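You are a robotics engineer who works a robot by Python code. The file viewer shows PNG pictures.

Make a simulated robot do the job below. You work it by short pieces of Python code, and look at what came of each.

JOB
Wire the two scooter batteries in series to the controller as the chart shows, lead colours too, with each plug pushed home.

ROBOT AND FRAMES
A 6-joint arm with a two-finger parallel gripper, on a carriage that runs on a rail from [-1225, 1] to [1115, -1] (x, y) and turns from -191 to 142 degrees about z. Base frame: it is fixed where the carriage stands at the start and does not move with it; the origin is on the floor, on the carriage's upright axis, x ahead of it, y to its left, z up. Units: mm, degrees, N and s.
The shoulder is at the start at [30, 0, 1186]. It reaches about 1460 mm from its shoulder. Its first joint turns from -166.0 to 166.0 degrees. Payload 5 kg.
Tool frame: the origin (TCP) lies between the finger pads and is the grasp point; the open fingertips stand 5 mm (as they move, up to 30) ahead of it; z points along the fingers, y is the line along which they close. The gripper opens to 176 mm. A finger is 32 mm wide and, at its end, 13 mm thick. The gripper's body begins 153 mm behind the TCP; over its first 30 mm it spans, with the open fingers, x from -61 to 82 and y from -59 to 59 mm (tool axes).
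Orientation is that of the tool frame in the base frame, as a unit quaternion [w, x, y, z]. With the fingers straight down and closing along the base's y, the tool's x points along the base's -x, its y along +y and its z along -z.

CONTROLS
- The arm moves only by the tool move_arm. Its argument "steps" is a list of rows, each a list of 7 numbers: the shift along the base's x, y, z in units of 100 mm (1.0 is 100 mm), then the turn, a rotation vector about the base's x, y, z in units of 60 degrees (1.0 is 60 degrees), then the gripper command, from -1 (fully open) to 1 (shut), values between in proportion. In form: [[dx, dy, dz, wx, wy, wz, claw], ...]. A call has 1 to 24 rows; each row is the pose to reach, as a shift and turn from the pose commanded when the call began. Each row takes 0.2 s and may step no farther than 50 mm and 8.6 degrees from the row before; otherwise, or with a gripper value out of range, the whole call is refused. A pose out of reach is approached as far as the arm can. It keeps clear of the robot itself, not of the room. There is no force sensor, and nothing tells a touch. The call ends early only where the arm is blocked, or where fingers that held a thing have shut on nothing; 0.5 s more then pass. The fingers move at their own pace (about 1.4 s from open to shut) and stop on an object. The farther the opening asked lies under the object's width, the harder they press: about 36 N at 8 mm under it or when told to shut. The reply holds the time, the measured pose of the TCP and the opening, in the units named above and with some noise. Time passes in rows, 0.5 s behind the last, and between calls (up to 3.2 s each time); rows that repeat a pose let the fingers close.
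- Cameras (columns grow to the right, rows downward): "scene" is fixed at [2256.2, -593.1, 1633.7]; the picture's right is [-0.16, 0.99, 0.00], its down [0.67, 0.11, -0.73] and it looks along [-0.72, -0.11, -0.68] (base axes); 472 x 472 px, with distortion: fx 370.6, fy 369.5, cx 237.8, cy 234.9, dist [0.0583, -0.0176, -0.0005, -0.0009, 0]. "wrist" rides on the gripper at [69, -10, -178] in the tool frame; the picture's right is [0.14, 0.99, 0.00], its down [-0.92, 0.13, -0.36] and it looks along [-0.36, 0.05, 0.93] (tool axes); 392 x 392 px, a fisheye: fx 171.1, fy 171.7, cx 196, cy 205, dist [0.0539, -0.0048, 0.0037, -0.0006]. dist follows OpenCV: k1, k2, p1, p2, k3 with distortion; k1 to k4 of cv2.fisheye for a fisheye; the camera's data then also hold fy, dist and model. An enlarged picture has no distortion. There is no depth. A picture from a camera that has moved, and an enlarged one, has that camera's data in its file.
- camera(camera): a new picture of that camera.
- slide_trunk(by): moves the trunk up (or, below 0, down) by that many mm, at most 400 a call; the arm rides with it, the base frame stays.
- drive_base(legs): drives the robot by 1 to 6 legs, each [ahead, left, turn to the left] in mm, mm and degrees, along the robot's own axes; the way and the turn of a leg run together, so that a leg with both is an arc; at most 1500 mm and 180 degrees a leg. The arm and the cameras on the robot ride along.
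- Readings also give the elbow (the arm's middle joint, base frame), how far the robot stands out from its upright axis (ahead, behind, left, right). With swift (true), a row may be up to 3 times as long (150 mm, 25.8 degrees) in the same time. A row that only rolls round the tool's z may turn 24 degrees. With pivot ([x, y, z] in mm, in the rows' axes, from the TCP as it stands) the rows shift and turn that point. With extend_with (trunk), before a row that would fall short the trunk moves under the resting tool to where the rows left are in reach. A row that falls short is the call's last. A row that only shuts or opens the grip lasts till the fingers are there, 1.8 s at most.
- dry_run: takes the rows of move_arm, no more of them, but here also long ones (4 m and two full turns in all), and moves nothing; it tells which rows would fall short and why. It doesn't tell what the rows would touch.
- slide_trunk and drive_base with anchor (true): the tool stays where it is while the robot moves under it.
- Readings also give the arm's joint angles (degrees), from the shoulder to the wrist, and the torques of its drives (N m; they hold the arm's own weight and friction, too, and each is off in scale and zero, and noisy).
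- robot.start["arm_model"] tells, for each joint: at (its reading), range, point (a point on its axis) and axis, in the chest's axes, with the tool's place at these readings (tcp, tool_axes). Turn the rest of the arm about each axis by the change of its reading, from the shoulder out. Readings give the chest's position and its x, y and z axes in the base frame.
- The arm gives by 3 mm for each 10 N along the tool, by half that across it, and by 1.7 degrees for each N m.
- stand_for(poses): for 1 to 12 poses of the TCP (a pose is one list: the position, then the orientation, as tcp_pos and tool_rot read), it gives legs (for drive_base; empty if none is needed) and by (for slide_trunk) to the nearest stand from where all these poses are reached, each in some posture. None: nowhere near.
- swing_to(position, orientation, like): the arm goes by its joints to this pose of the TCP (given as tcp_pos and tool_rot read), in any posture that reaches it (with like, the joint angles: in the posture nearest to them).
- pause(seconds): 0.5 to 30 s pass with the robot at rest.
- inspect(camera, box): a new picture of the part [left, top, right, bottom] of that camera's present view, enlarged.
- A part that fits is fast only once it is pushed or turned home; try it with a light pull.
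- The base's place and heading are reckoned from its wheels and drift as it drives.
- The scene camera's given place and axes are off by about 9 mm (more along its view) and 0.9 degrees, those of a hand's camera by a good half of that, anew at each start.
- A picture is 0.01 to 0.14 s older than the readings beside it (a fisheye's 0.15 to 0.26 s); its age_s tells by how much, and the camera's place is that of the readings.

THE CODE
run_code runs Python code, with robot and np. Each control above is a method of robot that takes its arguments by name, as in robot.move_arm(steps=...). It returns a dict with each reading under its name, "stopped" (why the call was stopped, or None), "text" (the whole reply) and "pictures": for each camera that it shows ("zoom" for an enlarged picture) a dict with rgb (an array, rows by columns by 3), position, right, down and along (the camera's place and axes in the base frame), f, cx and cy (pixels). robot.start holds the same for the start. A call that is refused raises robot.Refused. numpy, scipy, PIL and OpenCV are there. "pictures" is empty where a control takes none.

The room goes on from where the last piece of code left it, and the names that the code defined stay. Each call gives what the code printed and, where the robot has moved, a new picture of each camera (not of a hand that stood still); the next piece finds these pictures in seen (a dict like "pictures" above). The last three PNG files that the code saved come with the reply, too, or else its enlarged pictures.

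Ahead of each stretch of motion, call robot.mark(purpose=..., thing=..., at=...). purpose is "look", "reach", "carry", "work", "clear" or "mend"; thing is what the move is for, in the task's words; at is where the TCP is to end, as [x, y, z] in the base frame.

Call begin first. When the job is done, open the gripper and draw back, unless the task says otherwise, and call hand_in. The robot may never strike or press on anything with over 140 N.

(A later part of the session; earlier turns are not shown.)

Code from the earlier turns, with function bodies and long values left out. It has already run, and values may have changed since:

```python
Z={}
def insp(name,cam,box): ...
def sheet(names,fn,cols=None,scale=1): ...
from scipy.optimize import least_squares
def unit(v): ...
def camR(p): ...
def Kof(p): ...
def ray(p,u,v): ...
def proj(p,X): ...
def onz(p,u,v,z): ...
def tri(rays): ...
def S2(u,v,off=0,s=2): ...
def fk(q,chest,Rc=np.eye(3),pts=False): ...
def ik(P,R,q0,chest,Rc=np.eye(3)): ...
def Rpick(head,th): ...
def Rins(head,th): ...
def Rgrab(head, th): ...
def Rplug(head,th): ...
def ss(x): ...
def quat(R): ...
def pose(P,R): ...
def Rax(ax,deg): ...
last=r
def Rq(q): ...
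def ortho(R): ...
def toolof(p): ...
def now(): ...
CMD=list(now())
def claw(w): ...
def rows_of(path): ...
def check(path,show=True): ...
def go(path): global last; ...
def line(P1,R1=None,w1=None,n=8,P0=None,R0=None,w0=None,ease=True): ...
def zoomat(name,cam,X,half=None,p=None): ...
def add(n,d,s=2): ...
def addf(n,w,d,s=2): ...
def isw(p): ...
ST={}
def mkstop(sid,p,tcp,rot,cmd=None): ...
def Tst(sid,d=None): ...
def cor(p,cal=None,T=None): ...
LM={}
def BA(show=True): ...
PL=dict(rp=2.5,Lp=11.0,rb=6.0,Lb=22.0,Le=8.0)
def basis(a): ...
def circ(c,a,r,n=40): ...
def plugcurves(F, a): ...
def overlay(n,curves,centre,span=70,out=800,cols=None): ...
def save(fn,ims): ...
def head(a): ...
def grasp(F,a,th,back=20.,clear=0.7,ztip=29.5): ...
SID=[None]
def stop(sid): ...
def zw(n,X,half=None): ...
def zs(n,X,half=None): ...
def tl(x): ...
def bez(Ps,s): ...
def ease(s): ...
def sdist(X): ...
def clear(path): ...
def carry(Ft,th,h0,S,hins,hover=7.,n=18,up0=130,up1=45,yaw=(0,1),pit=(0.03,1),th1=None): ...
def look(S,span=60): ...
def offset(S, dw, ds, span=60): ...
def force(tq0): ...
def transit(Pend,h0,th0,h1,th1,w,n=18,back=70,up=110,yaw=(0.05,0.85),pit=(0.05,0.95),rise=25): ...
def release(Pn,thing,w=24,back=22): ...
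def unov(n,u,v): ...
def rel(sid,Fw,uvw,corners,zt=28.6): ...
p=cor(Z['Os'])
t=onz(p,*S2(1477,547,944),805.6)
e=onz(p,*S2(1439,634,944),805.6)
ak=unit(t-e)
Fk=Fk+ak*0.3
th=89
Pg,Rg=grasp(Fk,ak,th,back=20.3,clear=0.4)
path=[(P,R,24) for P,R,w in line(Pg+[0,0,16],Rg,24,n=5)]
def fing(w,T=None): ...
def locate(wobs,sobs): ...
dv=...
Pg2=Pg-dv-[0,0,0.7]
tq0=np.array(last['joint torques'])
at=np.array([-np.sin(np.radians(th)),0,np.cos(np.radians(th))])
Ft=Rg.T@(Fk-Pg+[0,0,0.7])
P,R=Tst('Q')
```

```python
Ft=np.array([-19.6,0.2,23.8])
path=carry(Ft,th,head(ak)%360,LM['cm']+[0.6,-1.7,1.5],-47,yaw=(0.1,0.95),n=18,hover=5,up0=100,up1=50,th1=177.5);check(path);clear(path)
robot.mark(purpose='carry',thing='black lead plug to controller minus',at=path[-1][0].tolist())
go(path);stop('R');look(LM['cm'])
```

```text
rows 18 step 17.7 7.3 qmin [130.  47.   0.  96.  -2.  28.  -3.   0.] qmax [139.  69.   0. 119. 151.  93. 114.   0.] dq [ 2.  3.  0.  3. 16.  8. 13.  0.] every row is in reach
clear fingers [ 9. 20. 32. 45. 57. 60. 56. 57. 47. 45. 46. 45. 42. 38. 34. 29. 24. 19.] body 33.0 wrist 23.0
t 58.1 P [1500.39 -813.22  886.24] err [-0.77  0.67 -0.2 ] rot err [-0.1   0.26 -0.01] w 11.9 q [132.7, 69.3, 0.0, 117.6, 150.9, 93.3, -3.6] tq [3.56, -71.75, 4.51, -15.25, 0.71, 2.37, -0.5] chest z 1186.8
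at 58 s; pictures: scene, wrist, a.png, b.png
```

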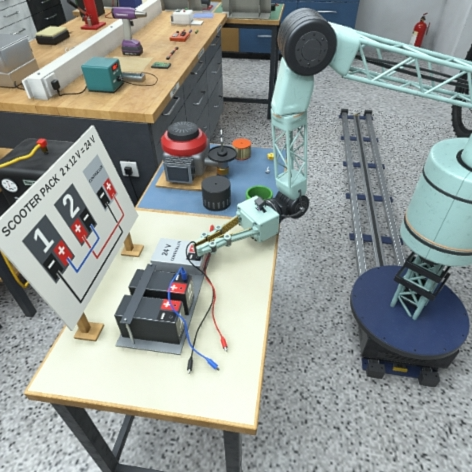

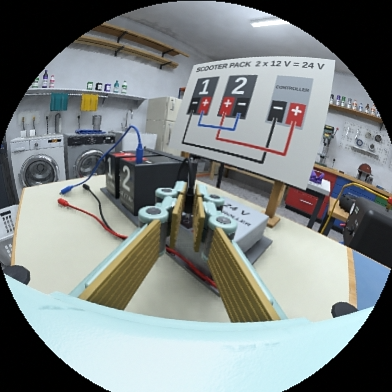

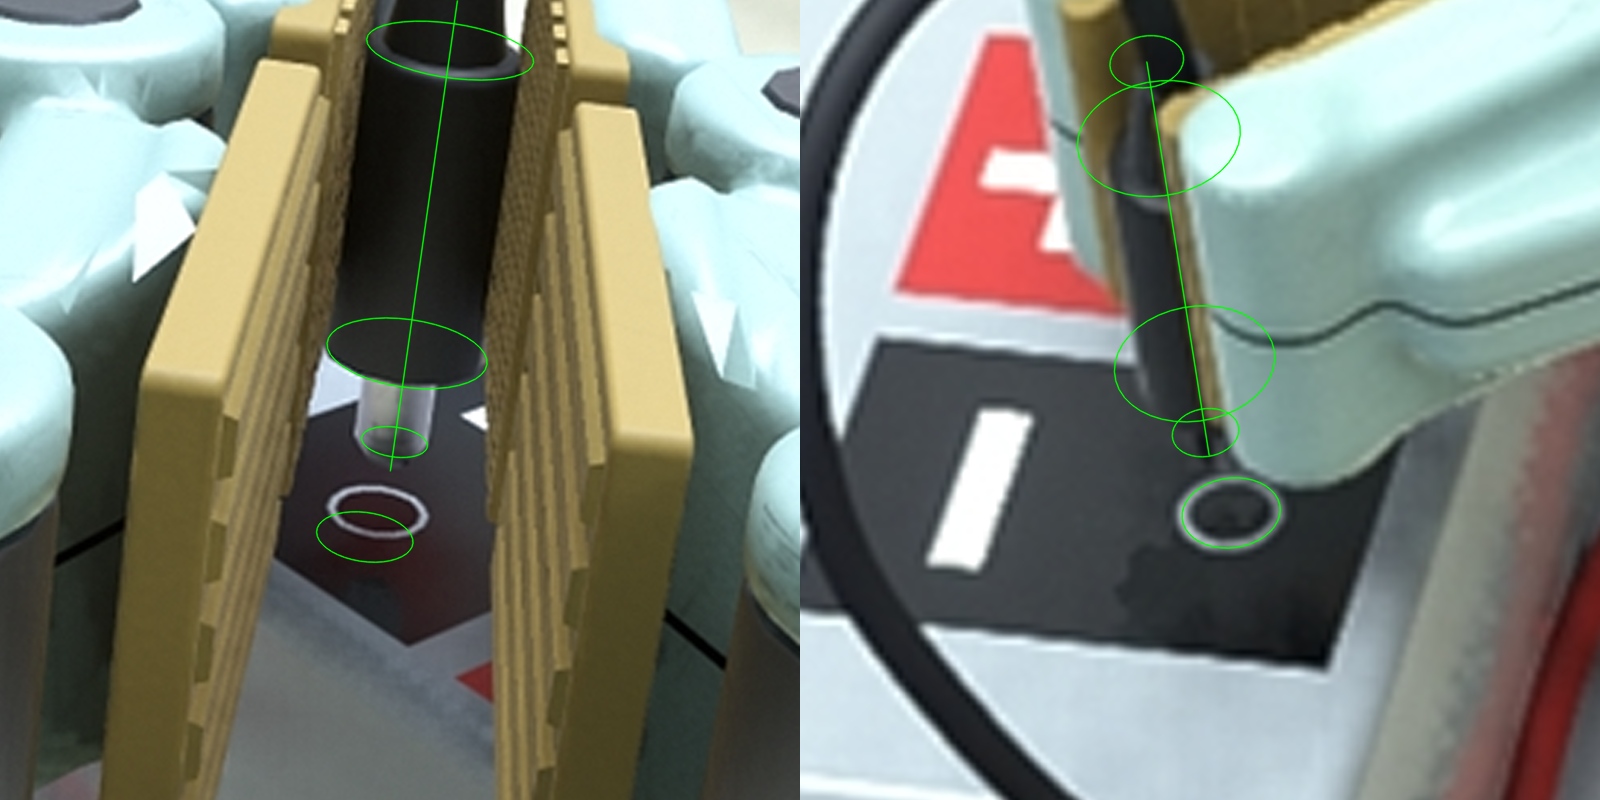

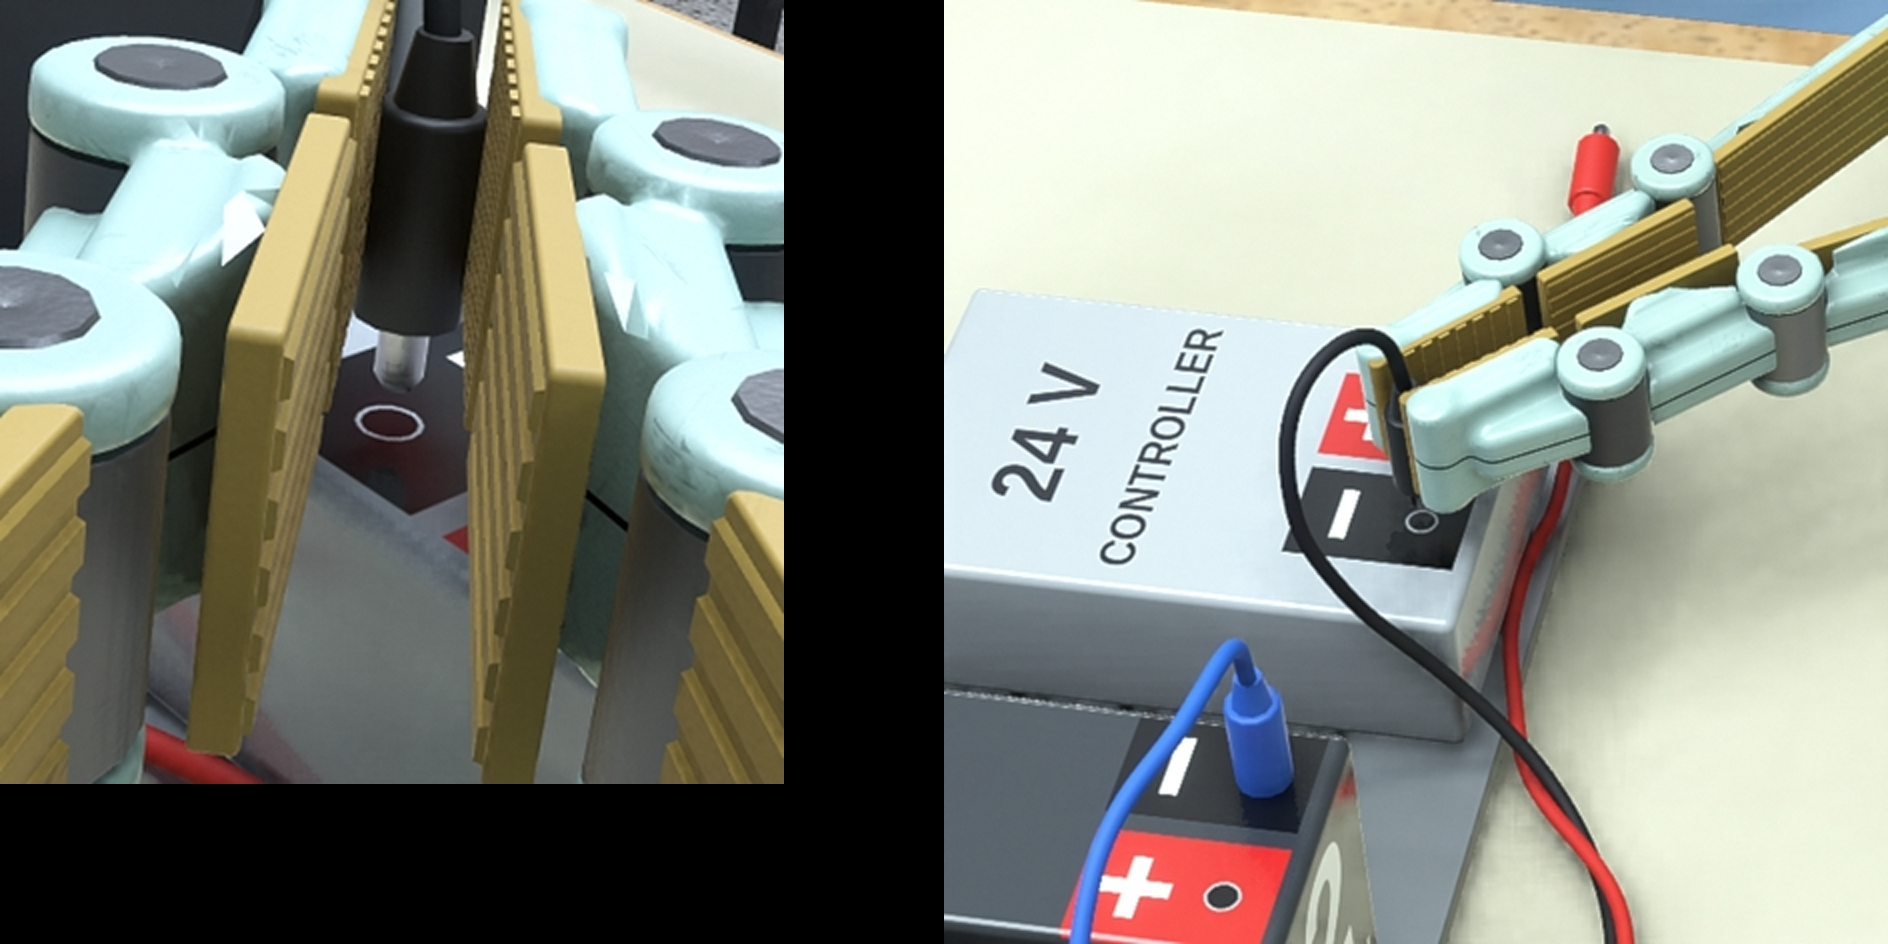

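```python
e,dl=offset(LM['cm'],(-13,24),(25,11))
P,R=Tst('R');Fw=P+R@Ft+dl
im=overlay('Rs',plugcurves(Fw,R@at),Fw,45,800);im2=overlay('Rs',[],Fw,45,800)
save('a.png',[im,(255*(im2/255.)**0.5).astype(np.uint8)])
```

```text
shift [-0.49  1.65 -1.37] res px [-0.52  0.24 -0.52 -0.48] tip - socket [-0.91  0.34  4.19] tool vs cmd [-1.16  1.89 -2.26] axis [ -1.33   1.03 -57.28]
at 58 s; pictures: a.png
```

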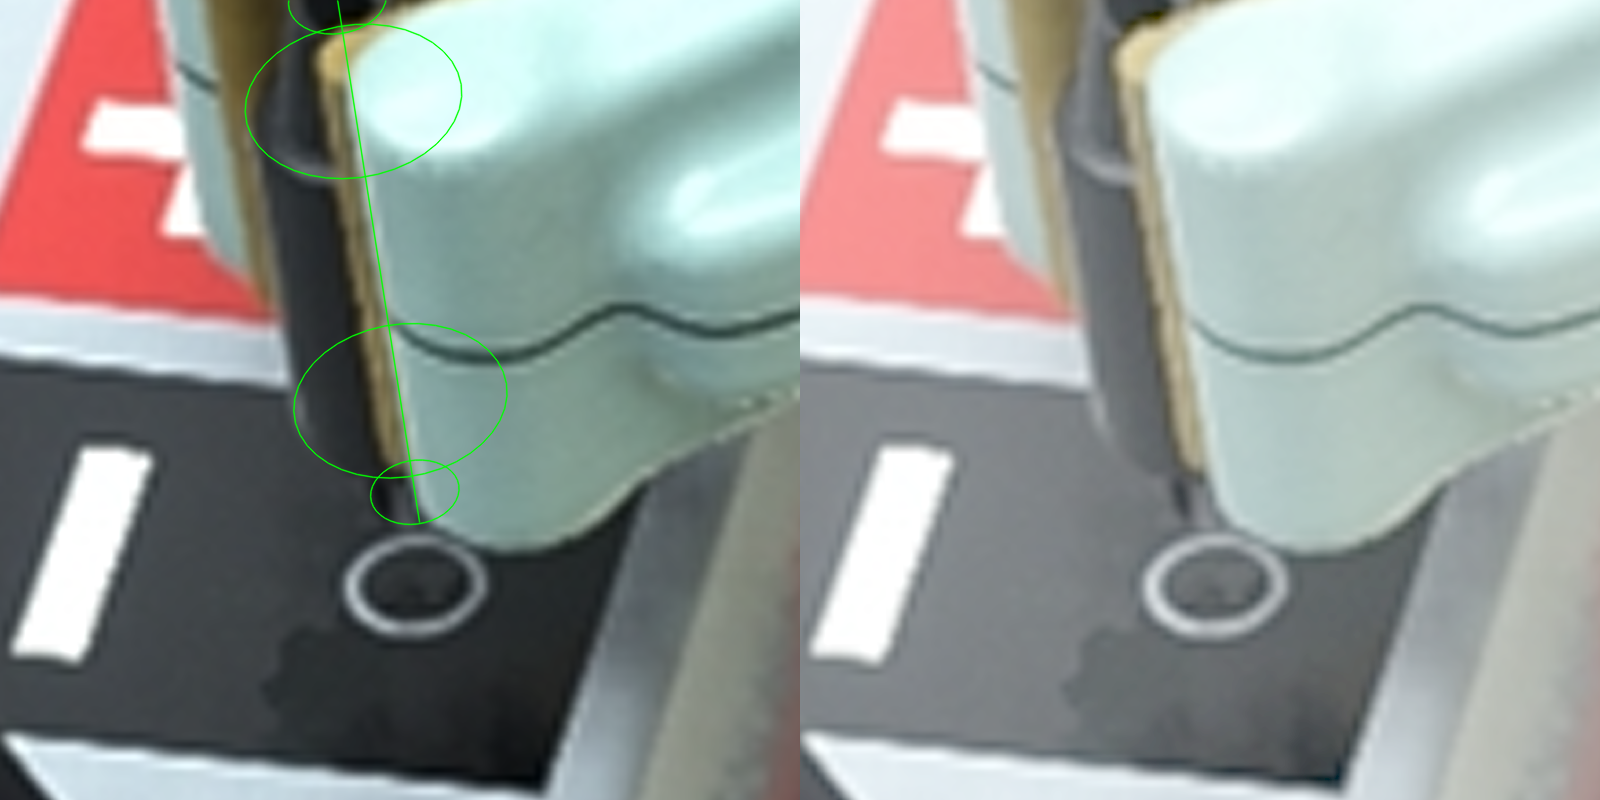

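```python
def press(e,thing,over=10.5,gain=0.8):
    global Pn,tq0
    tq0=np.array(last['joint torques']);R=CMD[1];Pa=CMD[0]-gain*e*[1,1,0];D=e[2]+PL['Lp'];Pn=Pa-[0,0,D]
    robot.mark(purpose='work',thing=thing,at=Pn.tolist())
    go([(Pa-[0,0,d],R,0) for d in [1.2]+list(np.linspace(e[2],D+over,7))])
def pull(d=2.6):
    R=CMD[1];go([(Pn+[0,0,z],R,0) for z in (-4,0.5,d)])
press(e,'push black plug home in controller minus');stop('S');f=force(tq0);look(LM['cm'])
```

```text
t 60.1 P [1501.43 -813.45  870.23] err [-0.46  0.7   8.48] rot err [-1.03 -0.66  0.12] w 11.9 q [132.8, 71.5, 0.0, 116.1, 150.6, 95.2, -3.9] tq [7.13, -53.99, 5.91, -7.14, 2.33, -3.53, -0.87] chest z 1185.4
force on plug [ 8.   -3.75 16.3 ]
at 60 s; pictures: scene, wrist, a.png, b.png
```

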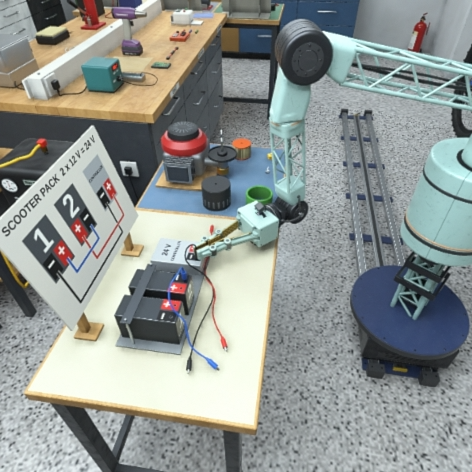

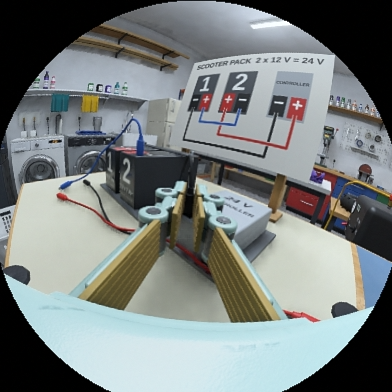

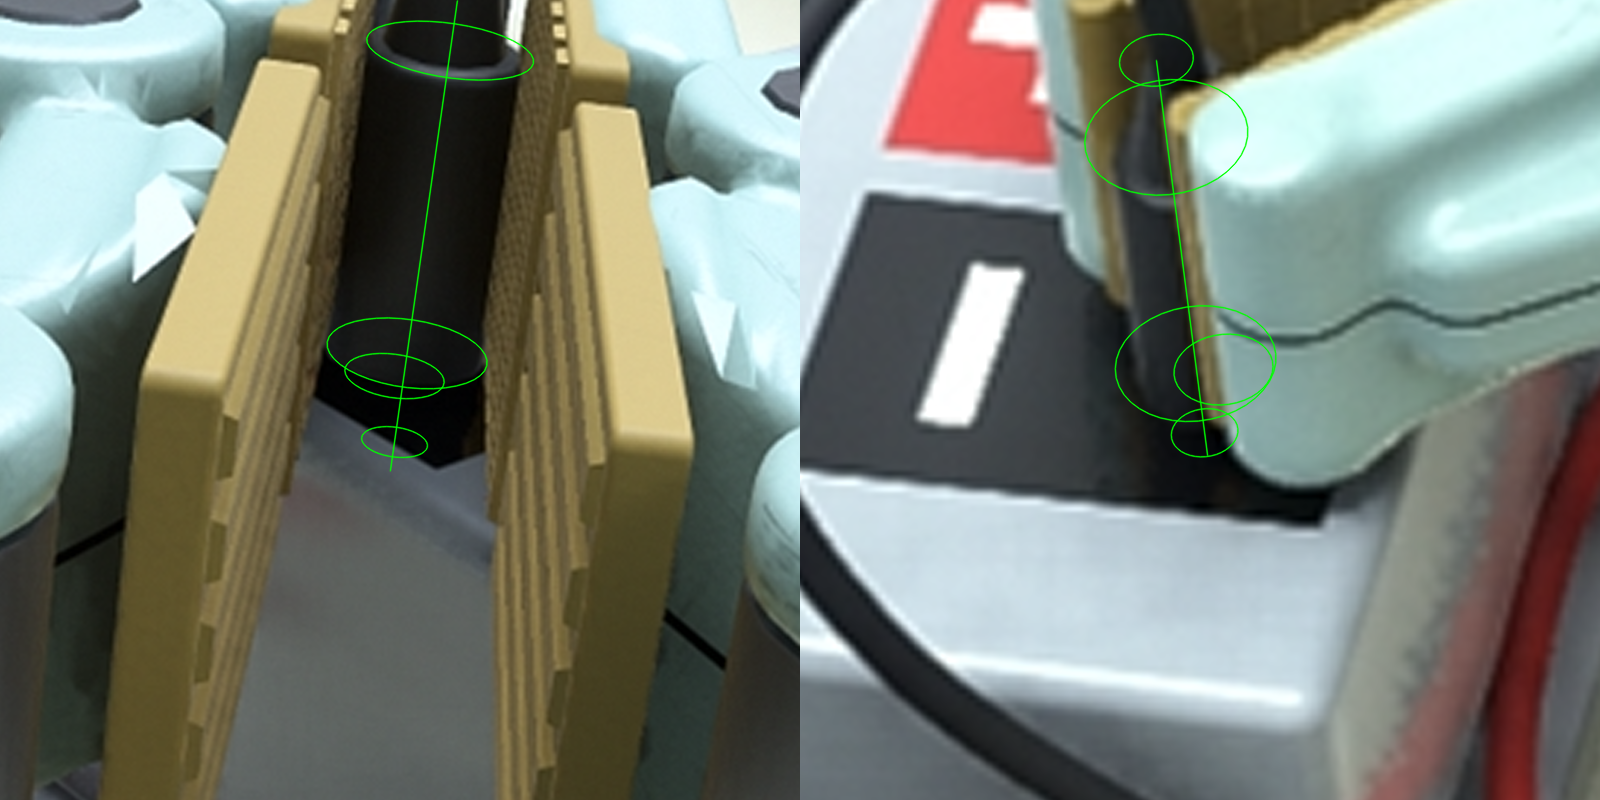

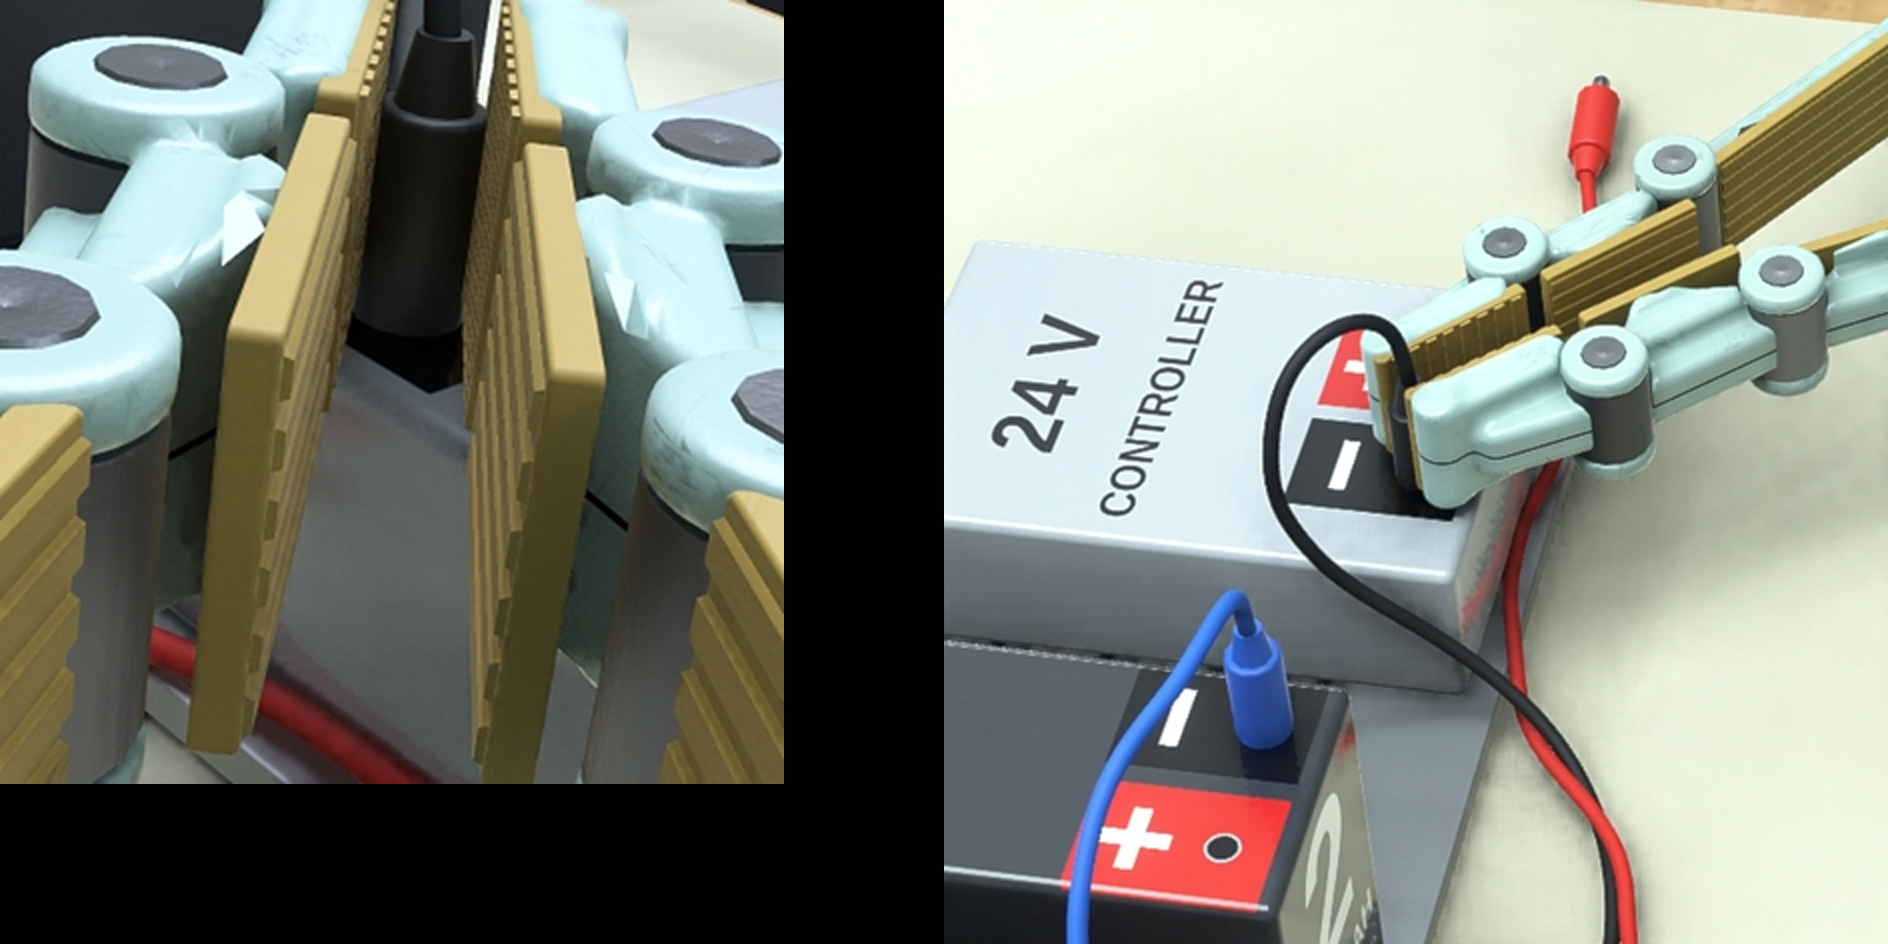

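```python
pull(2.3);stop('T');f=force(tq0);look(LM['cm'])
def lying(n,tuv,euv,off=0):
    p=cor(Z[n]);t=onz(p,*S2(*tuv,off),805.6);e=onz(p,*S2(*euv,off),805.6);a=unit(t-e);F=t-7.3*a;print(F,head(a),np.linalg.norm(t-e));return F,a
Fr,ar=lying('Ss',(1600,83),(1587,174),944)
save('c.png',[overlay('Ts',plugcurves(Fr,ar),Fr-ar*10,60,700)])
```

```text
t 60.9 P [1502.19 -814.57  871.72] err [ 0.3  -0.42 -2.83] rot err [0.24 0.42 0.08] w 11.9 q [132.8, 70.5, 0.0, 116.7, 150.7, 93.5, -3.6] tq [6.44, -75.19, 5.26, -14.81, 1.48, 3.94, -0.65] chest z 1186.7
force on plug [ 4.97 -1.87 -4.76]
[1325.48 -828.67  805.6 ] -173.2929584101986 38.46426485089485
at 61 s; pictures: scene, wrist, a.png, b.png, c.png
```

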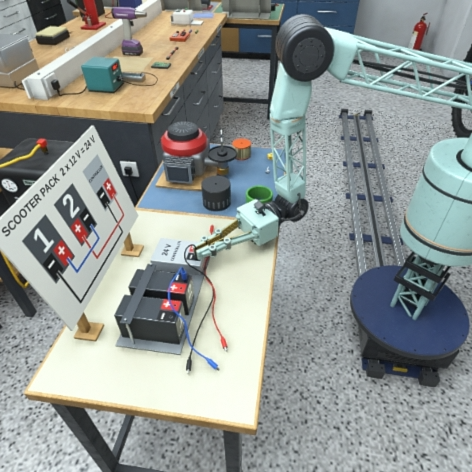

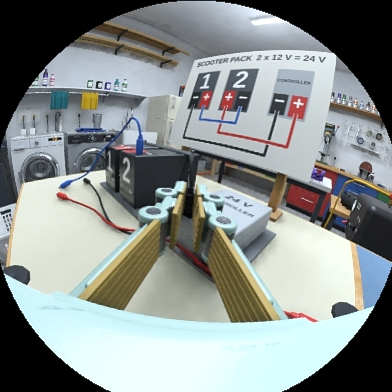

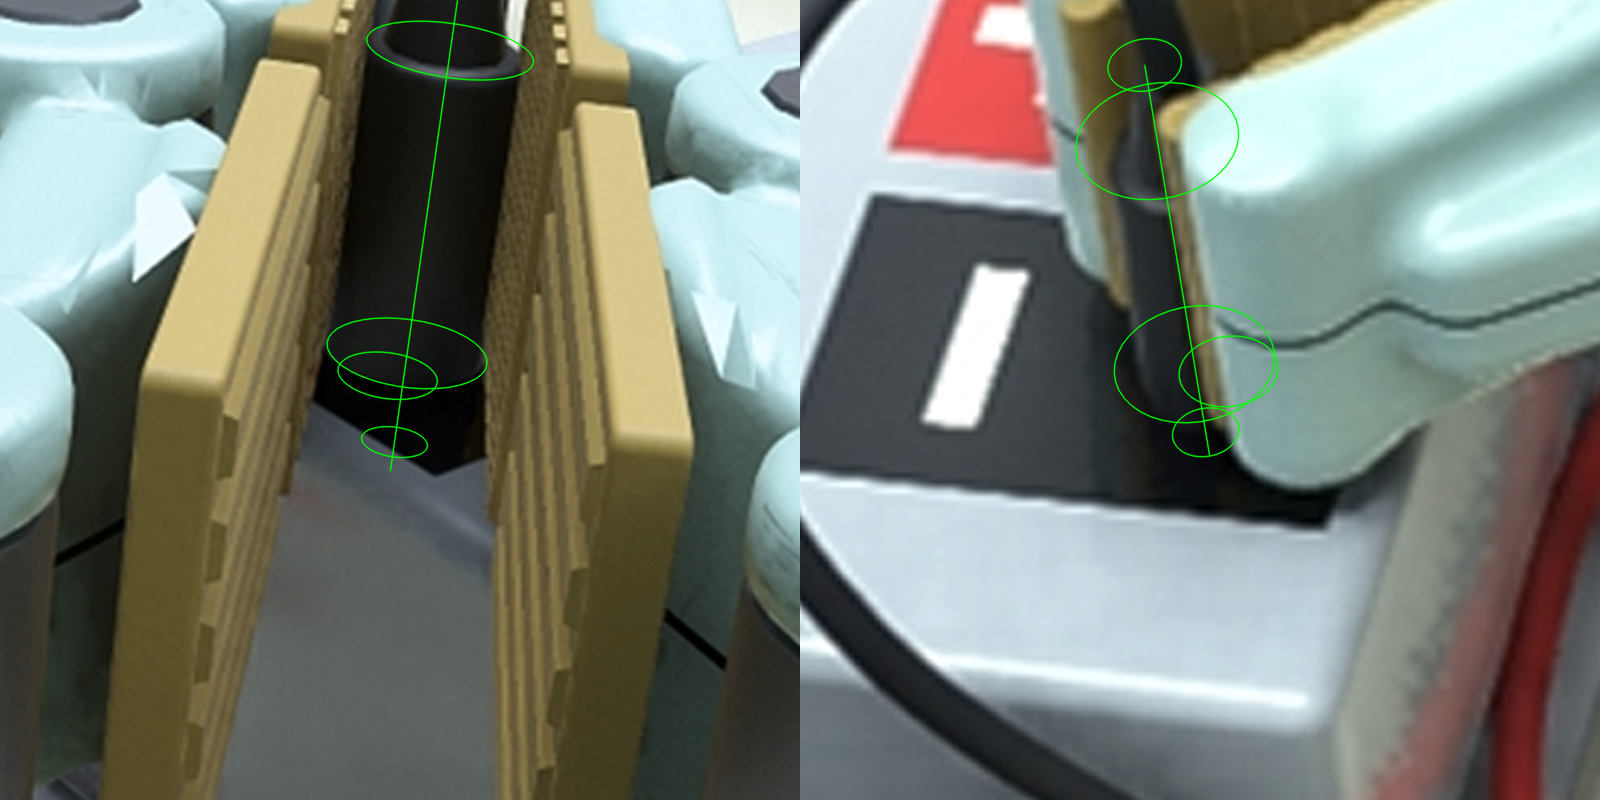

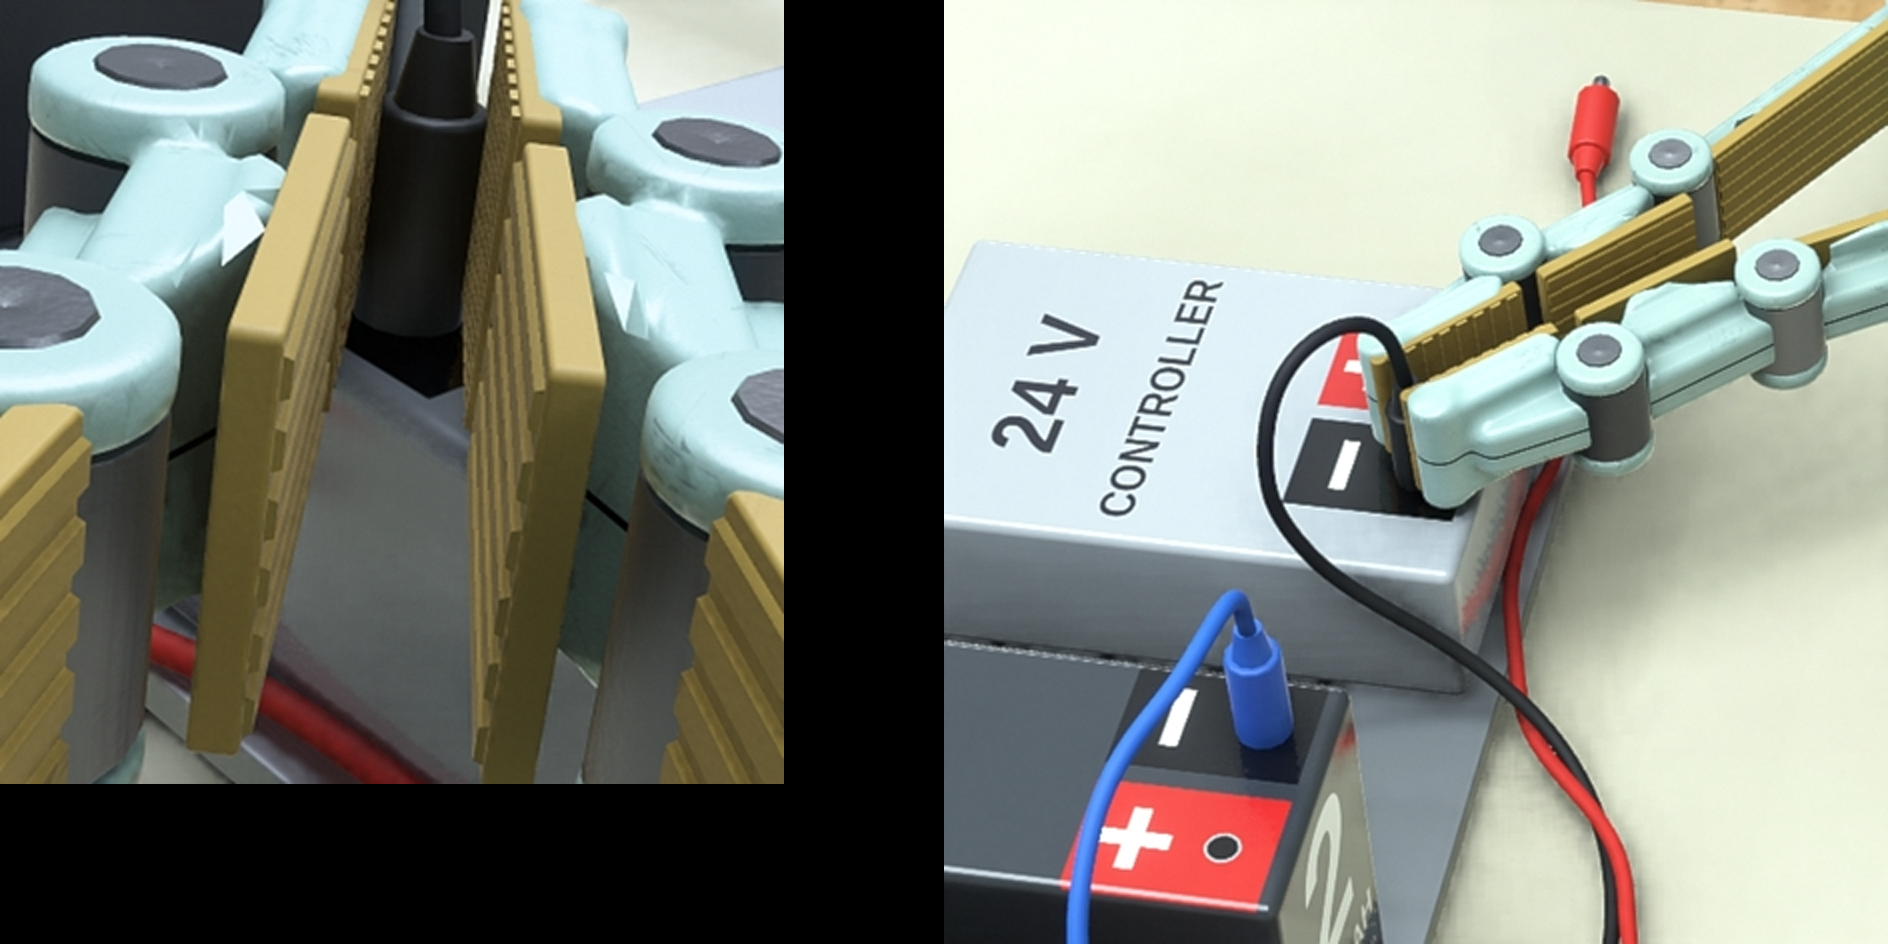

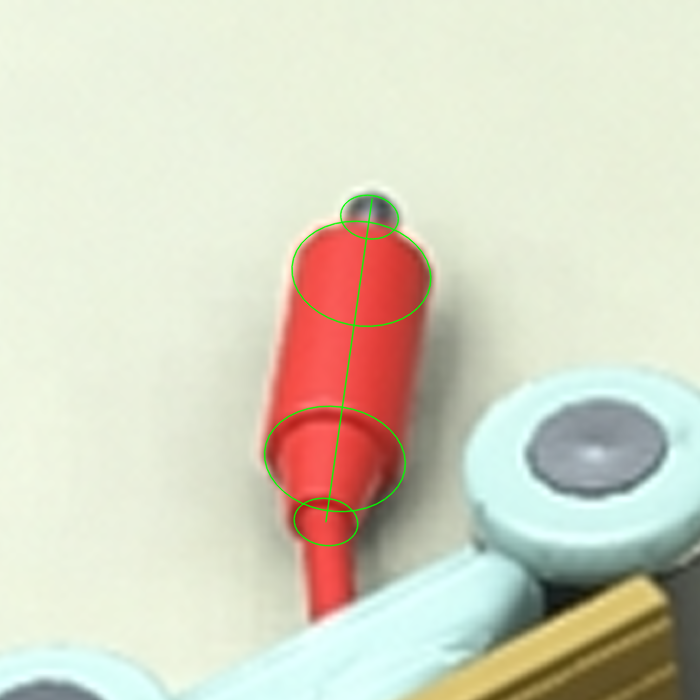

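```python
release(Pn-[0,0,0.2],'black lead plug in controller minus');stop('U')
zw('1',LM['cm']+[0,0,10]);zs('s',LM['cm'])
th=89;Pg,Rg=grasp(Fr,ar,th,back=20.3,clear=0.4)
path=transit(Pg+[-1,0.3,16],133,177.5,head(ar)%360,th,24,n=17,back=35,rise=35,up=85,pit=(0,0.97),yaw=(0,0.93));Q=check(path);clear(path)
robot.mark(purpose='reach',thing='red lead, controller-end plug',at=Pg.tolist())
go(path);stop('V')
zw('1',tl([0,0,35]));zs('s',Fr);zw('2',(LM['cm']+LM['pc'])/2)
save('a.png',[overlay(n,plugcurves(Fr,ar)+fing(24),Fr-ar*10,60,800) for n in ['V1','Vs']])
save('b.png',[overlay('V2',[circ(LM[k],[0,0,1],3.7) for k in ('cm','cp')],(LM['cm']+LM['pc'])/2,70,800)]);sheet(['U1','Us'],'c.png',2,2)
```

```text
t 62.6 P [1485.32 -797.95  877.57] err [-1.56  0.11 -0.48] rot err [ 0.05  0.42 -0.03] w 23.7 q [133.7, 70.0, 0.0, 119.3, 149.8, 95.2, -4.8] tq [4.64, -69.43, 4.33, -12.01, 0.59, 2.45, -0.63] chest z 1187.0
rows 17 step 15.8 8.1 qmin [132.  50.   0.  88.  -2.  36.  -5.   0.] qmax [142.  70.   0. 120. 150.  95.  99.   0.] dq [ 2.  3.  0.  4. 16.  9. 13.  0.] every row is in reach
clear fingers [15. 19. 23. 27. 31. 34. 39. 50. 59. 62. 67. 62. 53. 43. 34. 24. 16.] body 30.0 wrist 28.0
t 66.5 P [1344.59 -825.73  844.59] err [-0.56  0.21 -1.18] rot err [-0.12 -0.06  0.26] w 23.7 q [132.0, 54.6, 0.0, 88.1, -1.6, 37.2, 98.9] tq [3.42, -74.84, 4.36, -32.11, 0.66, 0.07, -0.52] chest z 1187.0
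at 67 s; pictures: scene, wrist, a.png, b.png, c.png
```

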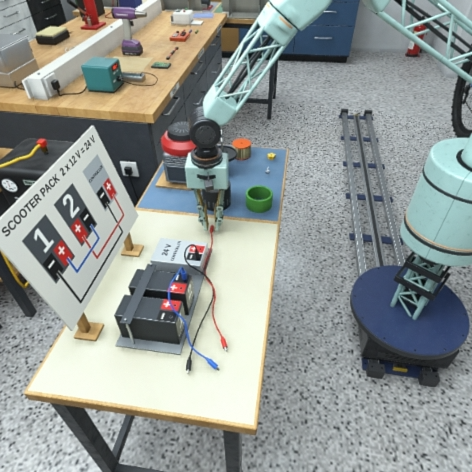

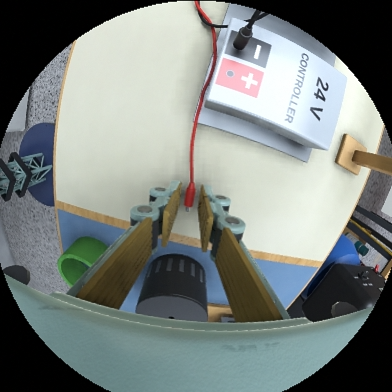

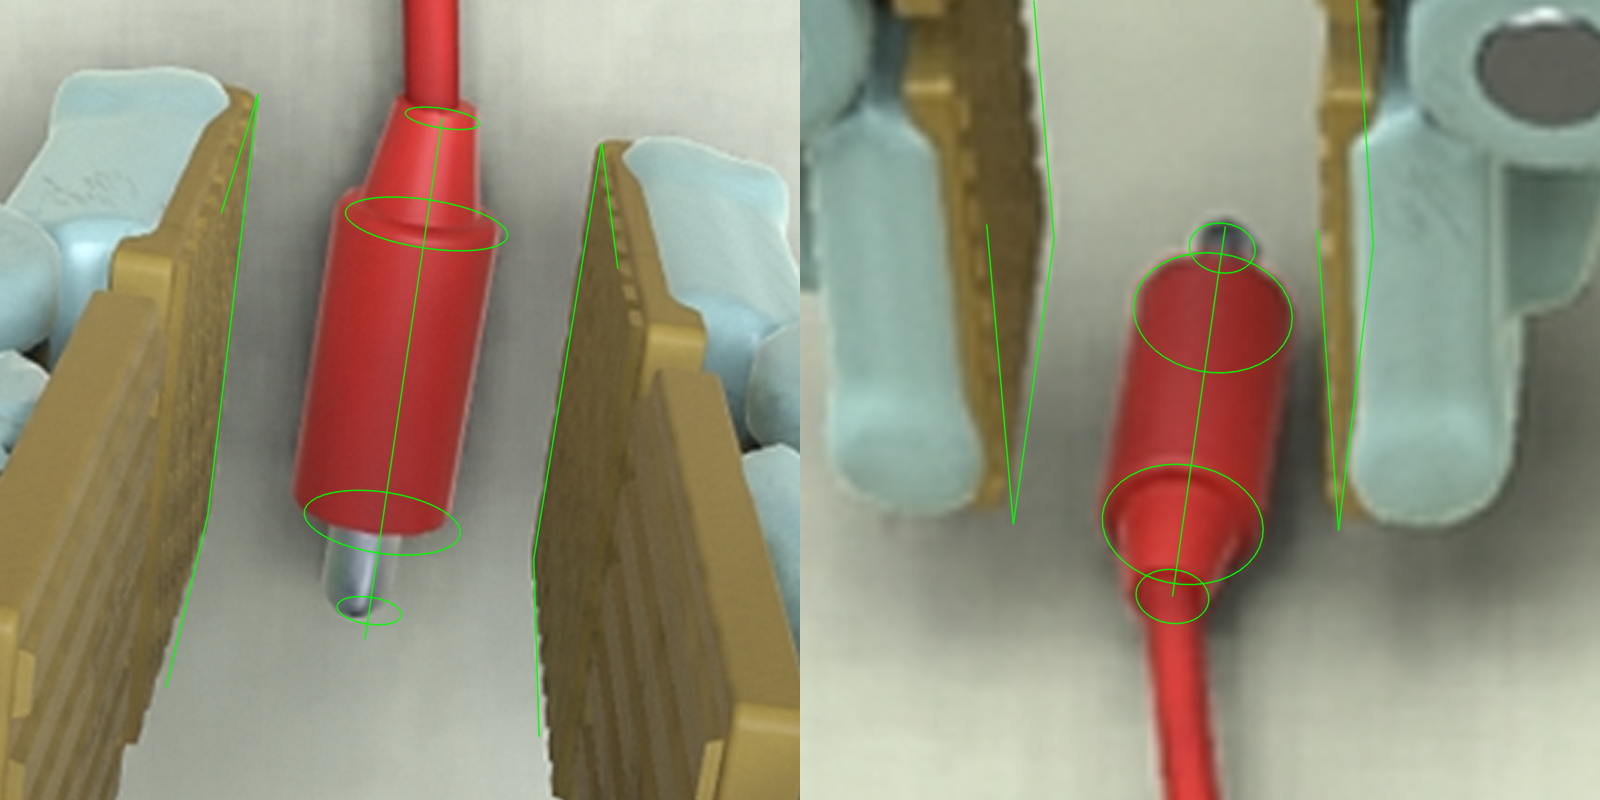

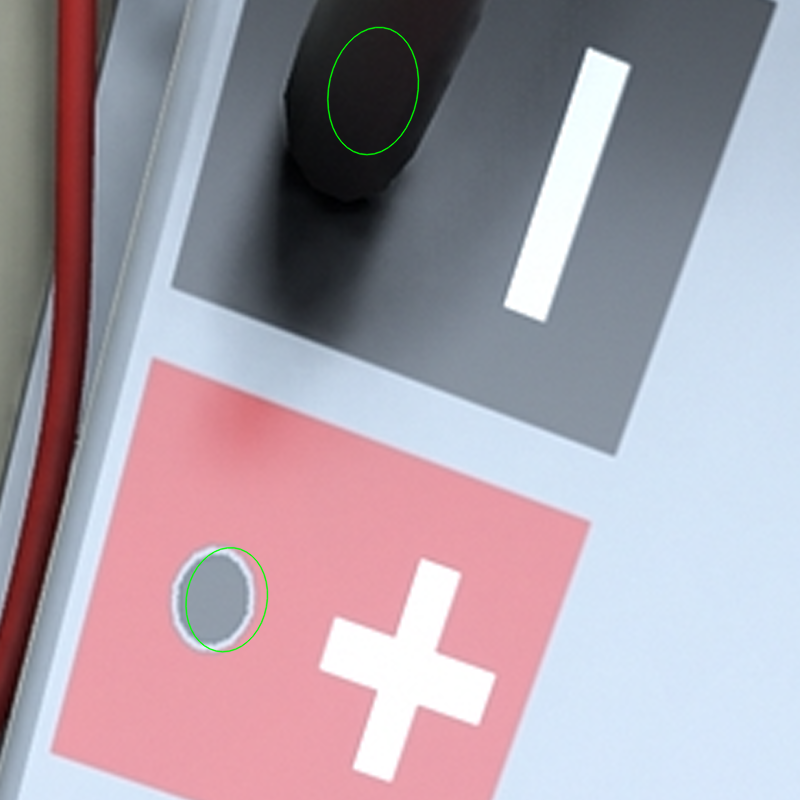

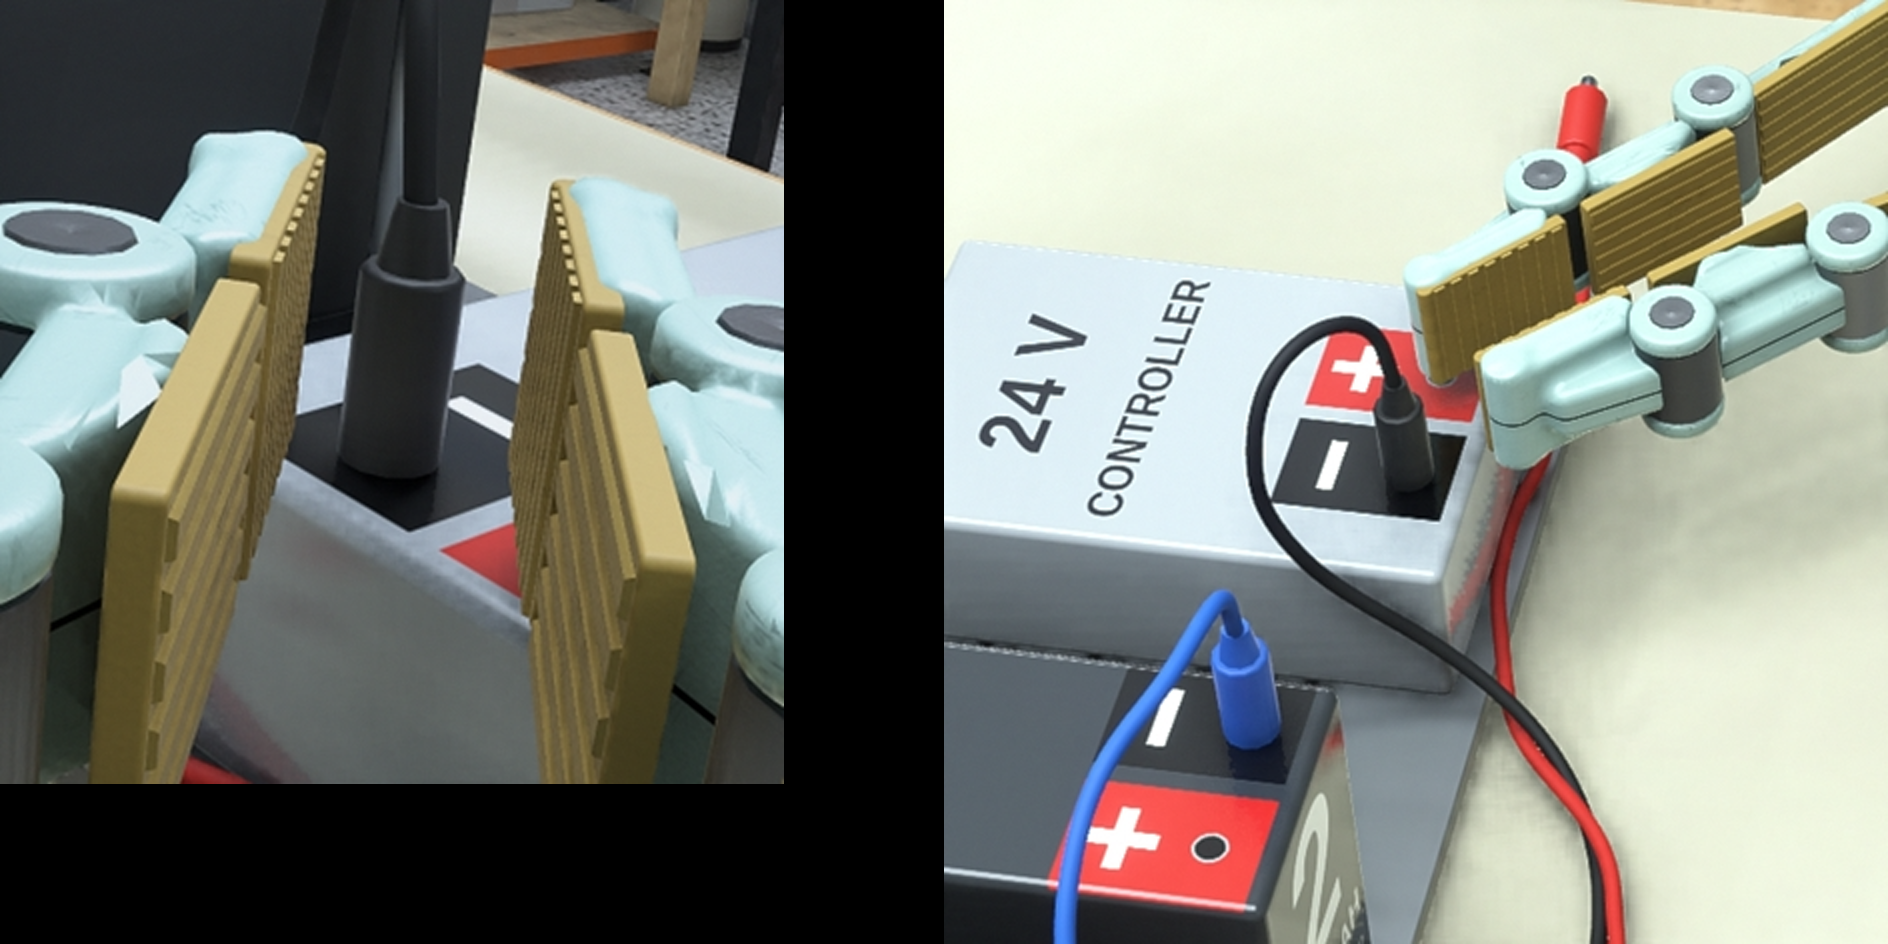

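```python
dv=locate([('V1',Fr+ar*7.5,(358,591)),('V2',LM['mc'],(567,185)),('V2',LM['cp'],(213,599)),('V2',LM['pc'],(407,671))],[('Vs',np.array([15.8,12,29.5]),(200,508)),('Vs',np.array([15.8,-12,29.5]),(530,516)),('Vs',np.array([-15.8,12,29.5]),(246,222))])
def grip(F,a,dv,sid,deep=0.7):
    global at,Ft,tq0
    Pg2=Pg-dv-[0,0,deep];tq0=np.array(last['joint torques'])
    go(line(Pg2,Rg,24,n=3)+[(Pg2,Rg,0)]);stop(sid)
    at=Rg.T@a;Ft=Rg.T@(F-Pg+[0,0,deep]);print(Ft,at);force(tq0)
    zw('1',tl([-8,0,25]));zs('s',F);P,R=Tst(sid)
    save('a.png',[overlay(n,plugcurves(P+R@Ft,R@at)+fing(12),F-a*10,60,800) for n in [sid+'1',sid+'s']])
grip(Fr,ar,dv,'W',0.8)
```

```text
d [-0.37 -0.95  1.33  0.   -0.03 -0.1 ] vs cmd [-1.43 -0.48 -0.25] res 1.2
t 68.3 P [1347.01 -825.84  828.71] err [-0.57 -0.08 -0.51] rot err [-0.07 -0.12  0.38] w 11.9 q [131.8, 55.9, 0.0, 87.7, -1.5, 36.5, 98.9] tq [4.81, -76.19, 5.27, -31.34, 0.82, -0.04, -0.77] chest z 1187.0
[-20.4   -0.    23.73] [-1.   -0.    0.02]
force on plug [-0.38  0.13 -0.59]
at 68 s; pictures: scene, wrist, a.png
```

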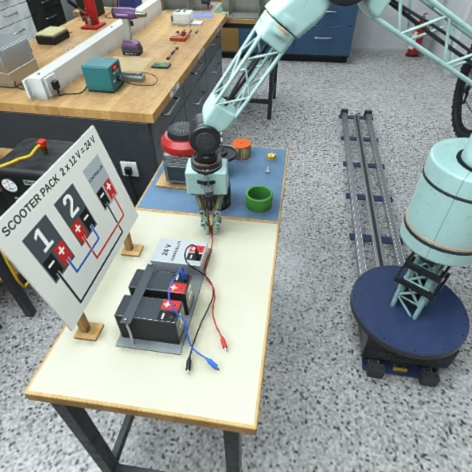

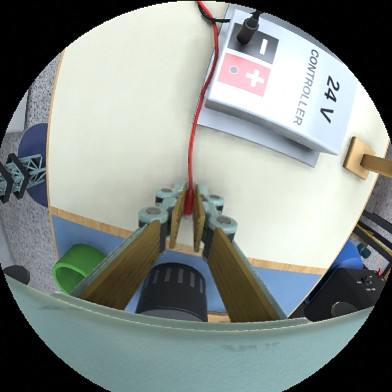

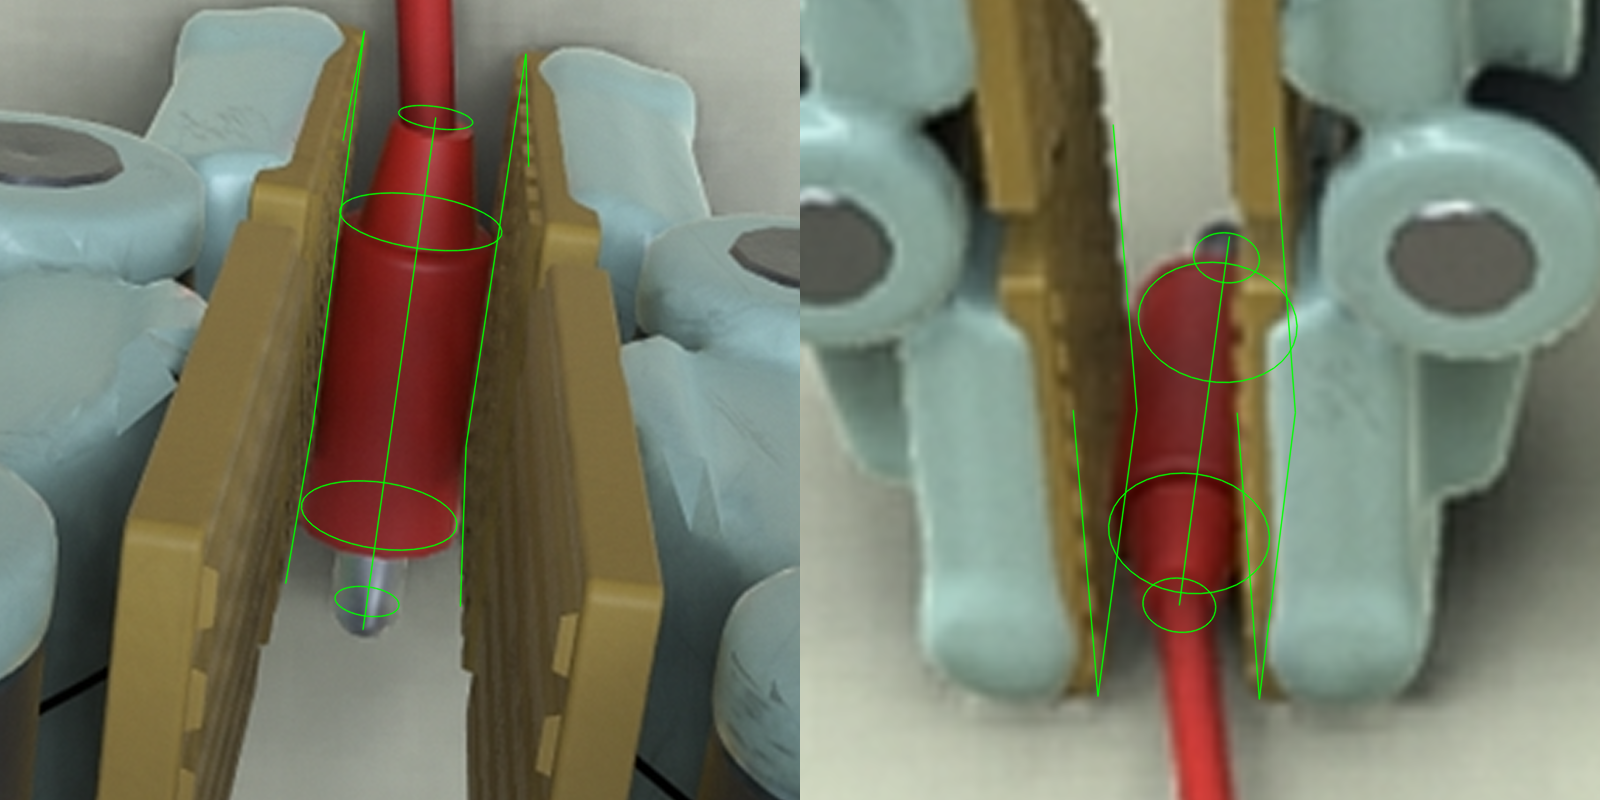

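```python
Ft=np.array([-21.1,0.2,23.75])
path=carry(Ft,th,head(ar)%360,LM['cp']+[1.3,-2.0,1.7],-52,yaw=(0.02,0.92),n=18,hover=5,up0=100,up1=45,th1=177.5);Q=check(path);clear(path)
clear([(path[-1][0]-[0,0,25],path[-1][1],0)])
assert Q[:,4].max()<160
robot.mark(purpose='carry',thing='red lead plug to controller plus',at=path[-1][0].tolist())
go(path);stop('X');look(LM['cp'])
```

```text
rows 18 step 14.3 7.9 qmin [132.  49.   0.  88.  -2.  33.  -4.   0.] qmax [141.  69.   0. 122. 156.  96. 100.   0.] dq [ 2.  3.  0.  4. 18.  9. 13.  0.] every row is in reach
clear fingers [ 9. 20. 32. 45. 57. 62. 59. 59. 51. 46. 45. 44. 42. 38. 34. 29. 25. 21.] body 34.0 wrist 34.0
clear fingers [-4.] body 9.0 wrist 17.0
t 72.4 P [1470.18 -813.73  887.22] err [ 0.58 -0.64 -0.83] rot err [-0.12  0.34 -0.2 ] w 11.9 q [133.1, 69.3, 0.0, 120.1, 155.5, 96.1, -4.2] tq [4.06, -69.32, 4.6, -13.54, 0.52, 2.6, -0.55] chest z 1186.1
at 73 s; pictures: scene, wrist, a.png, b.png
```

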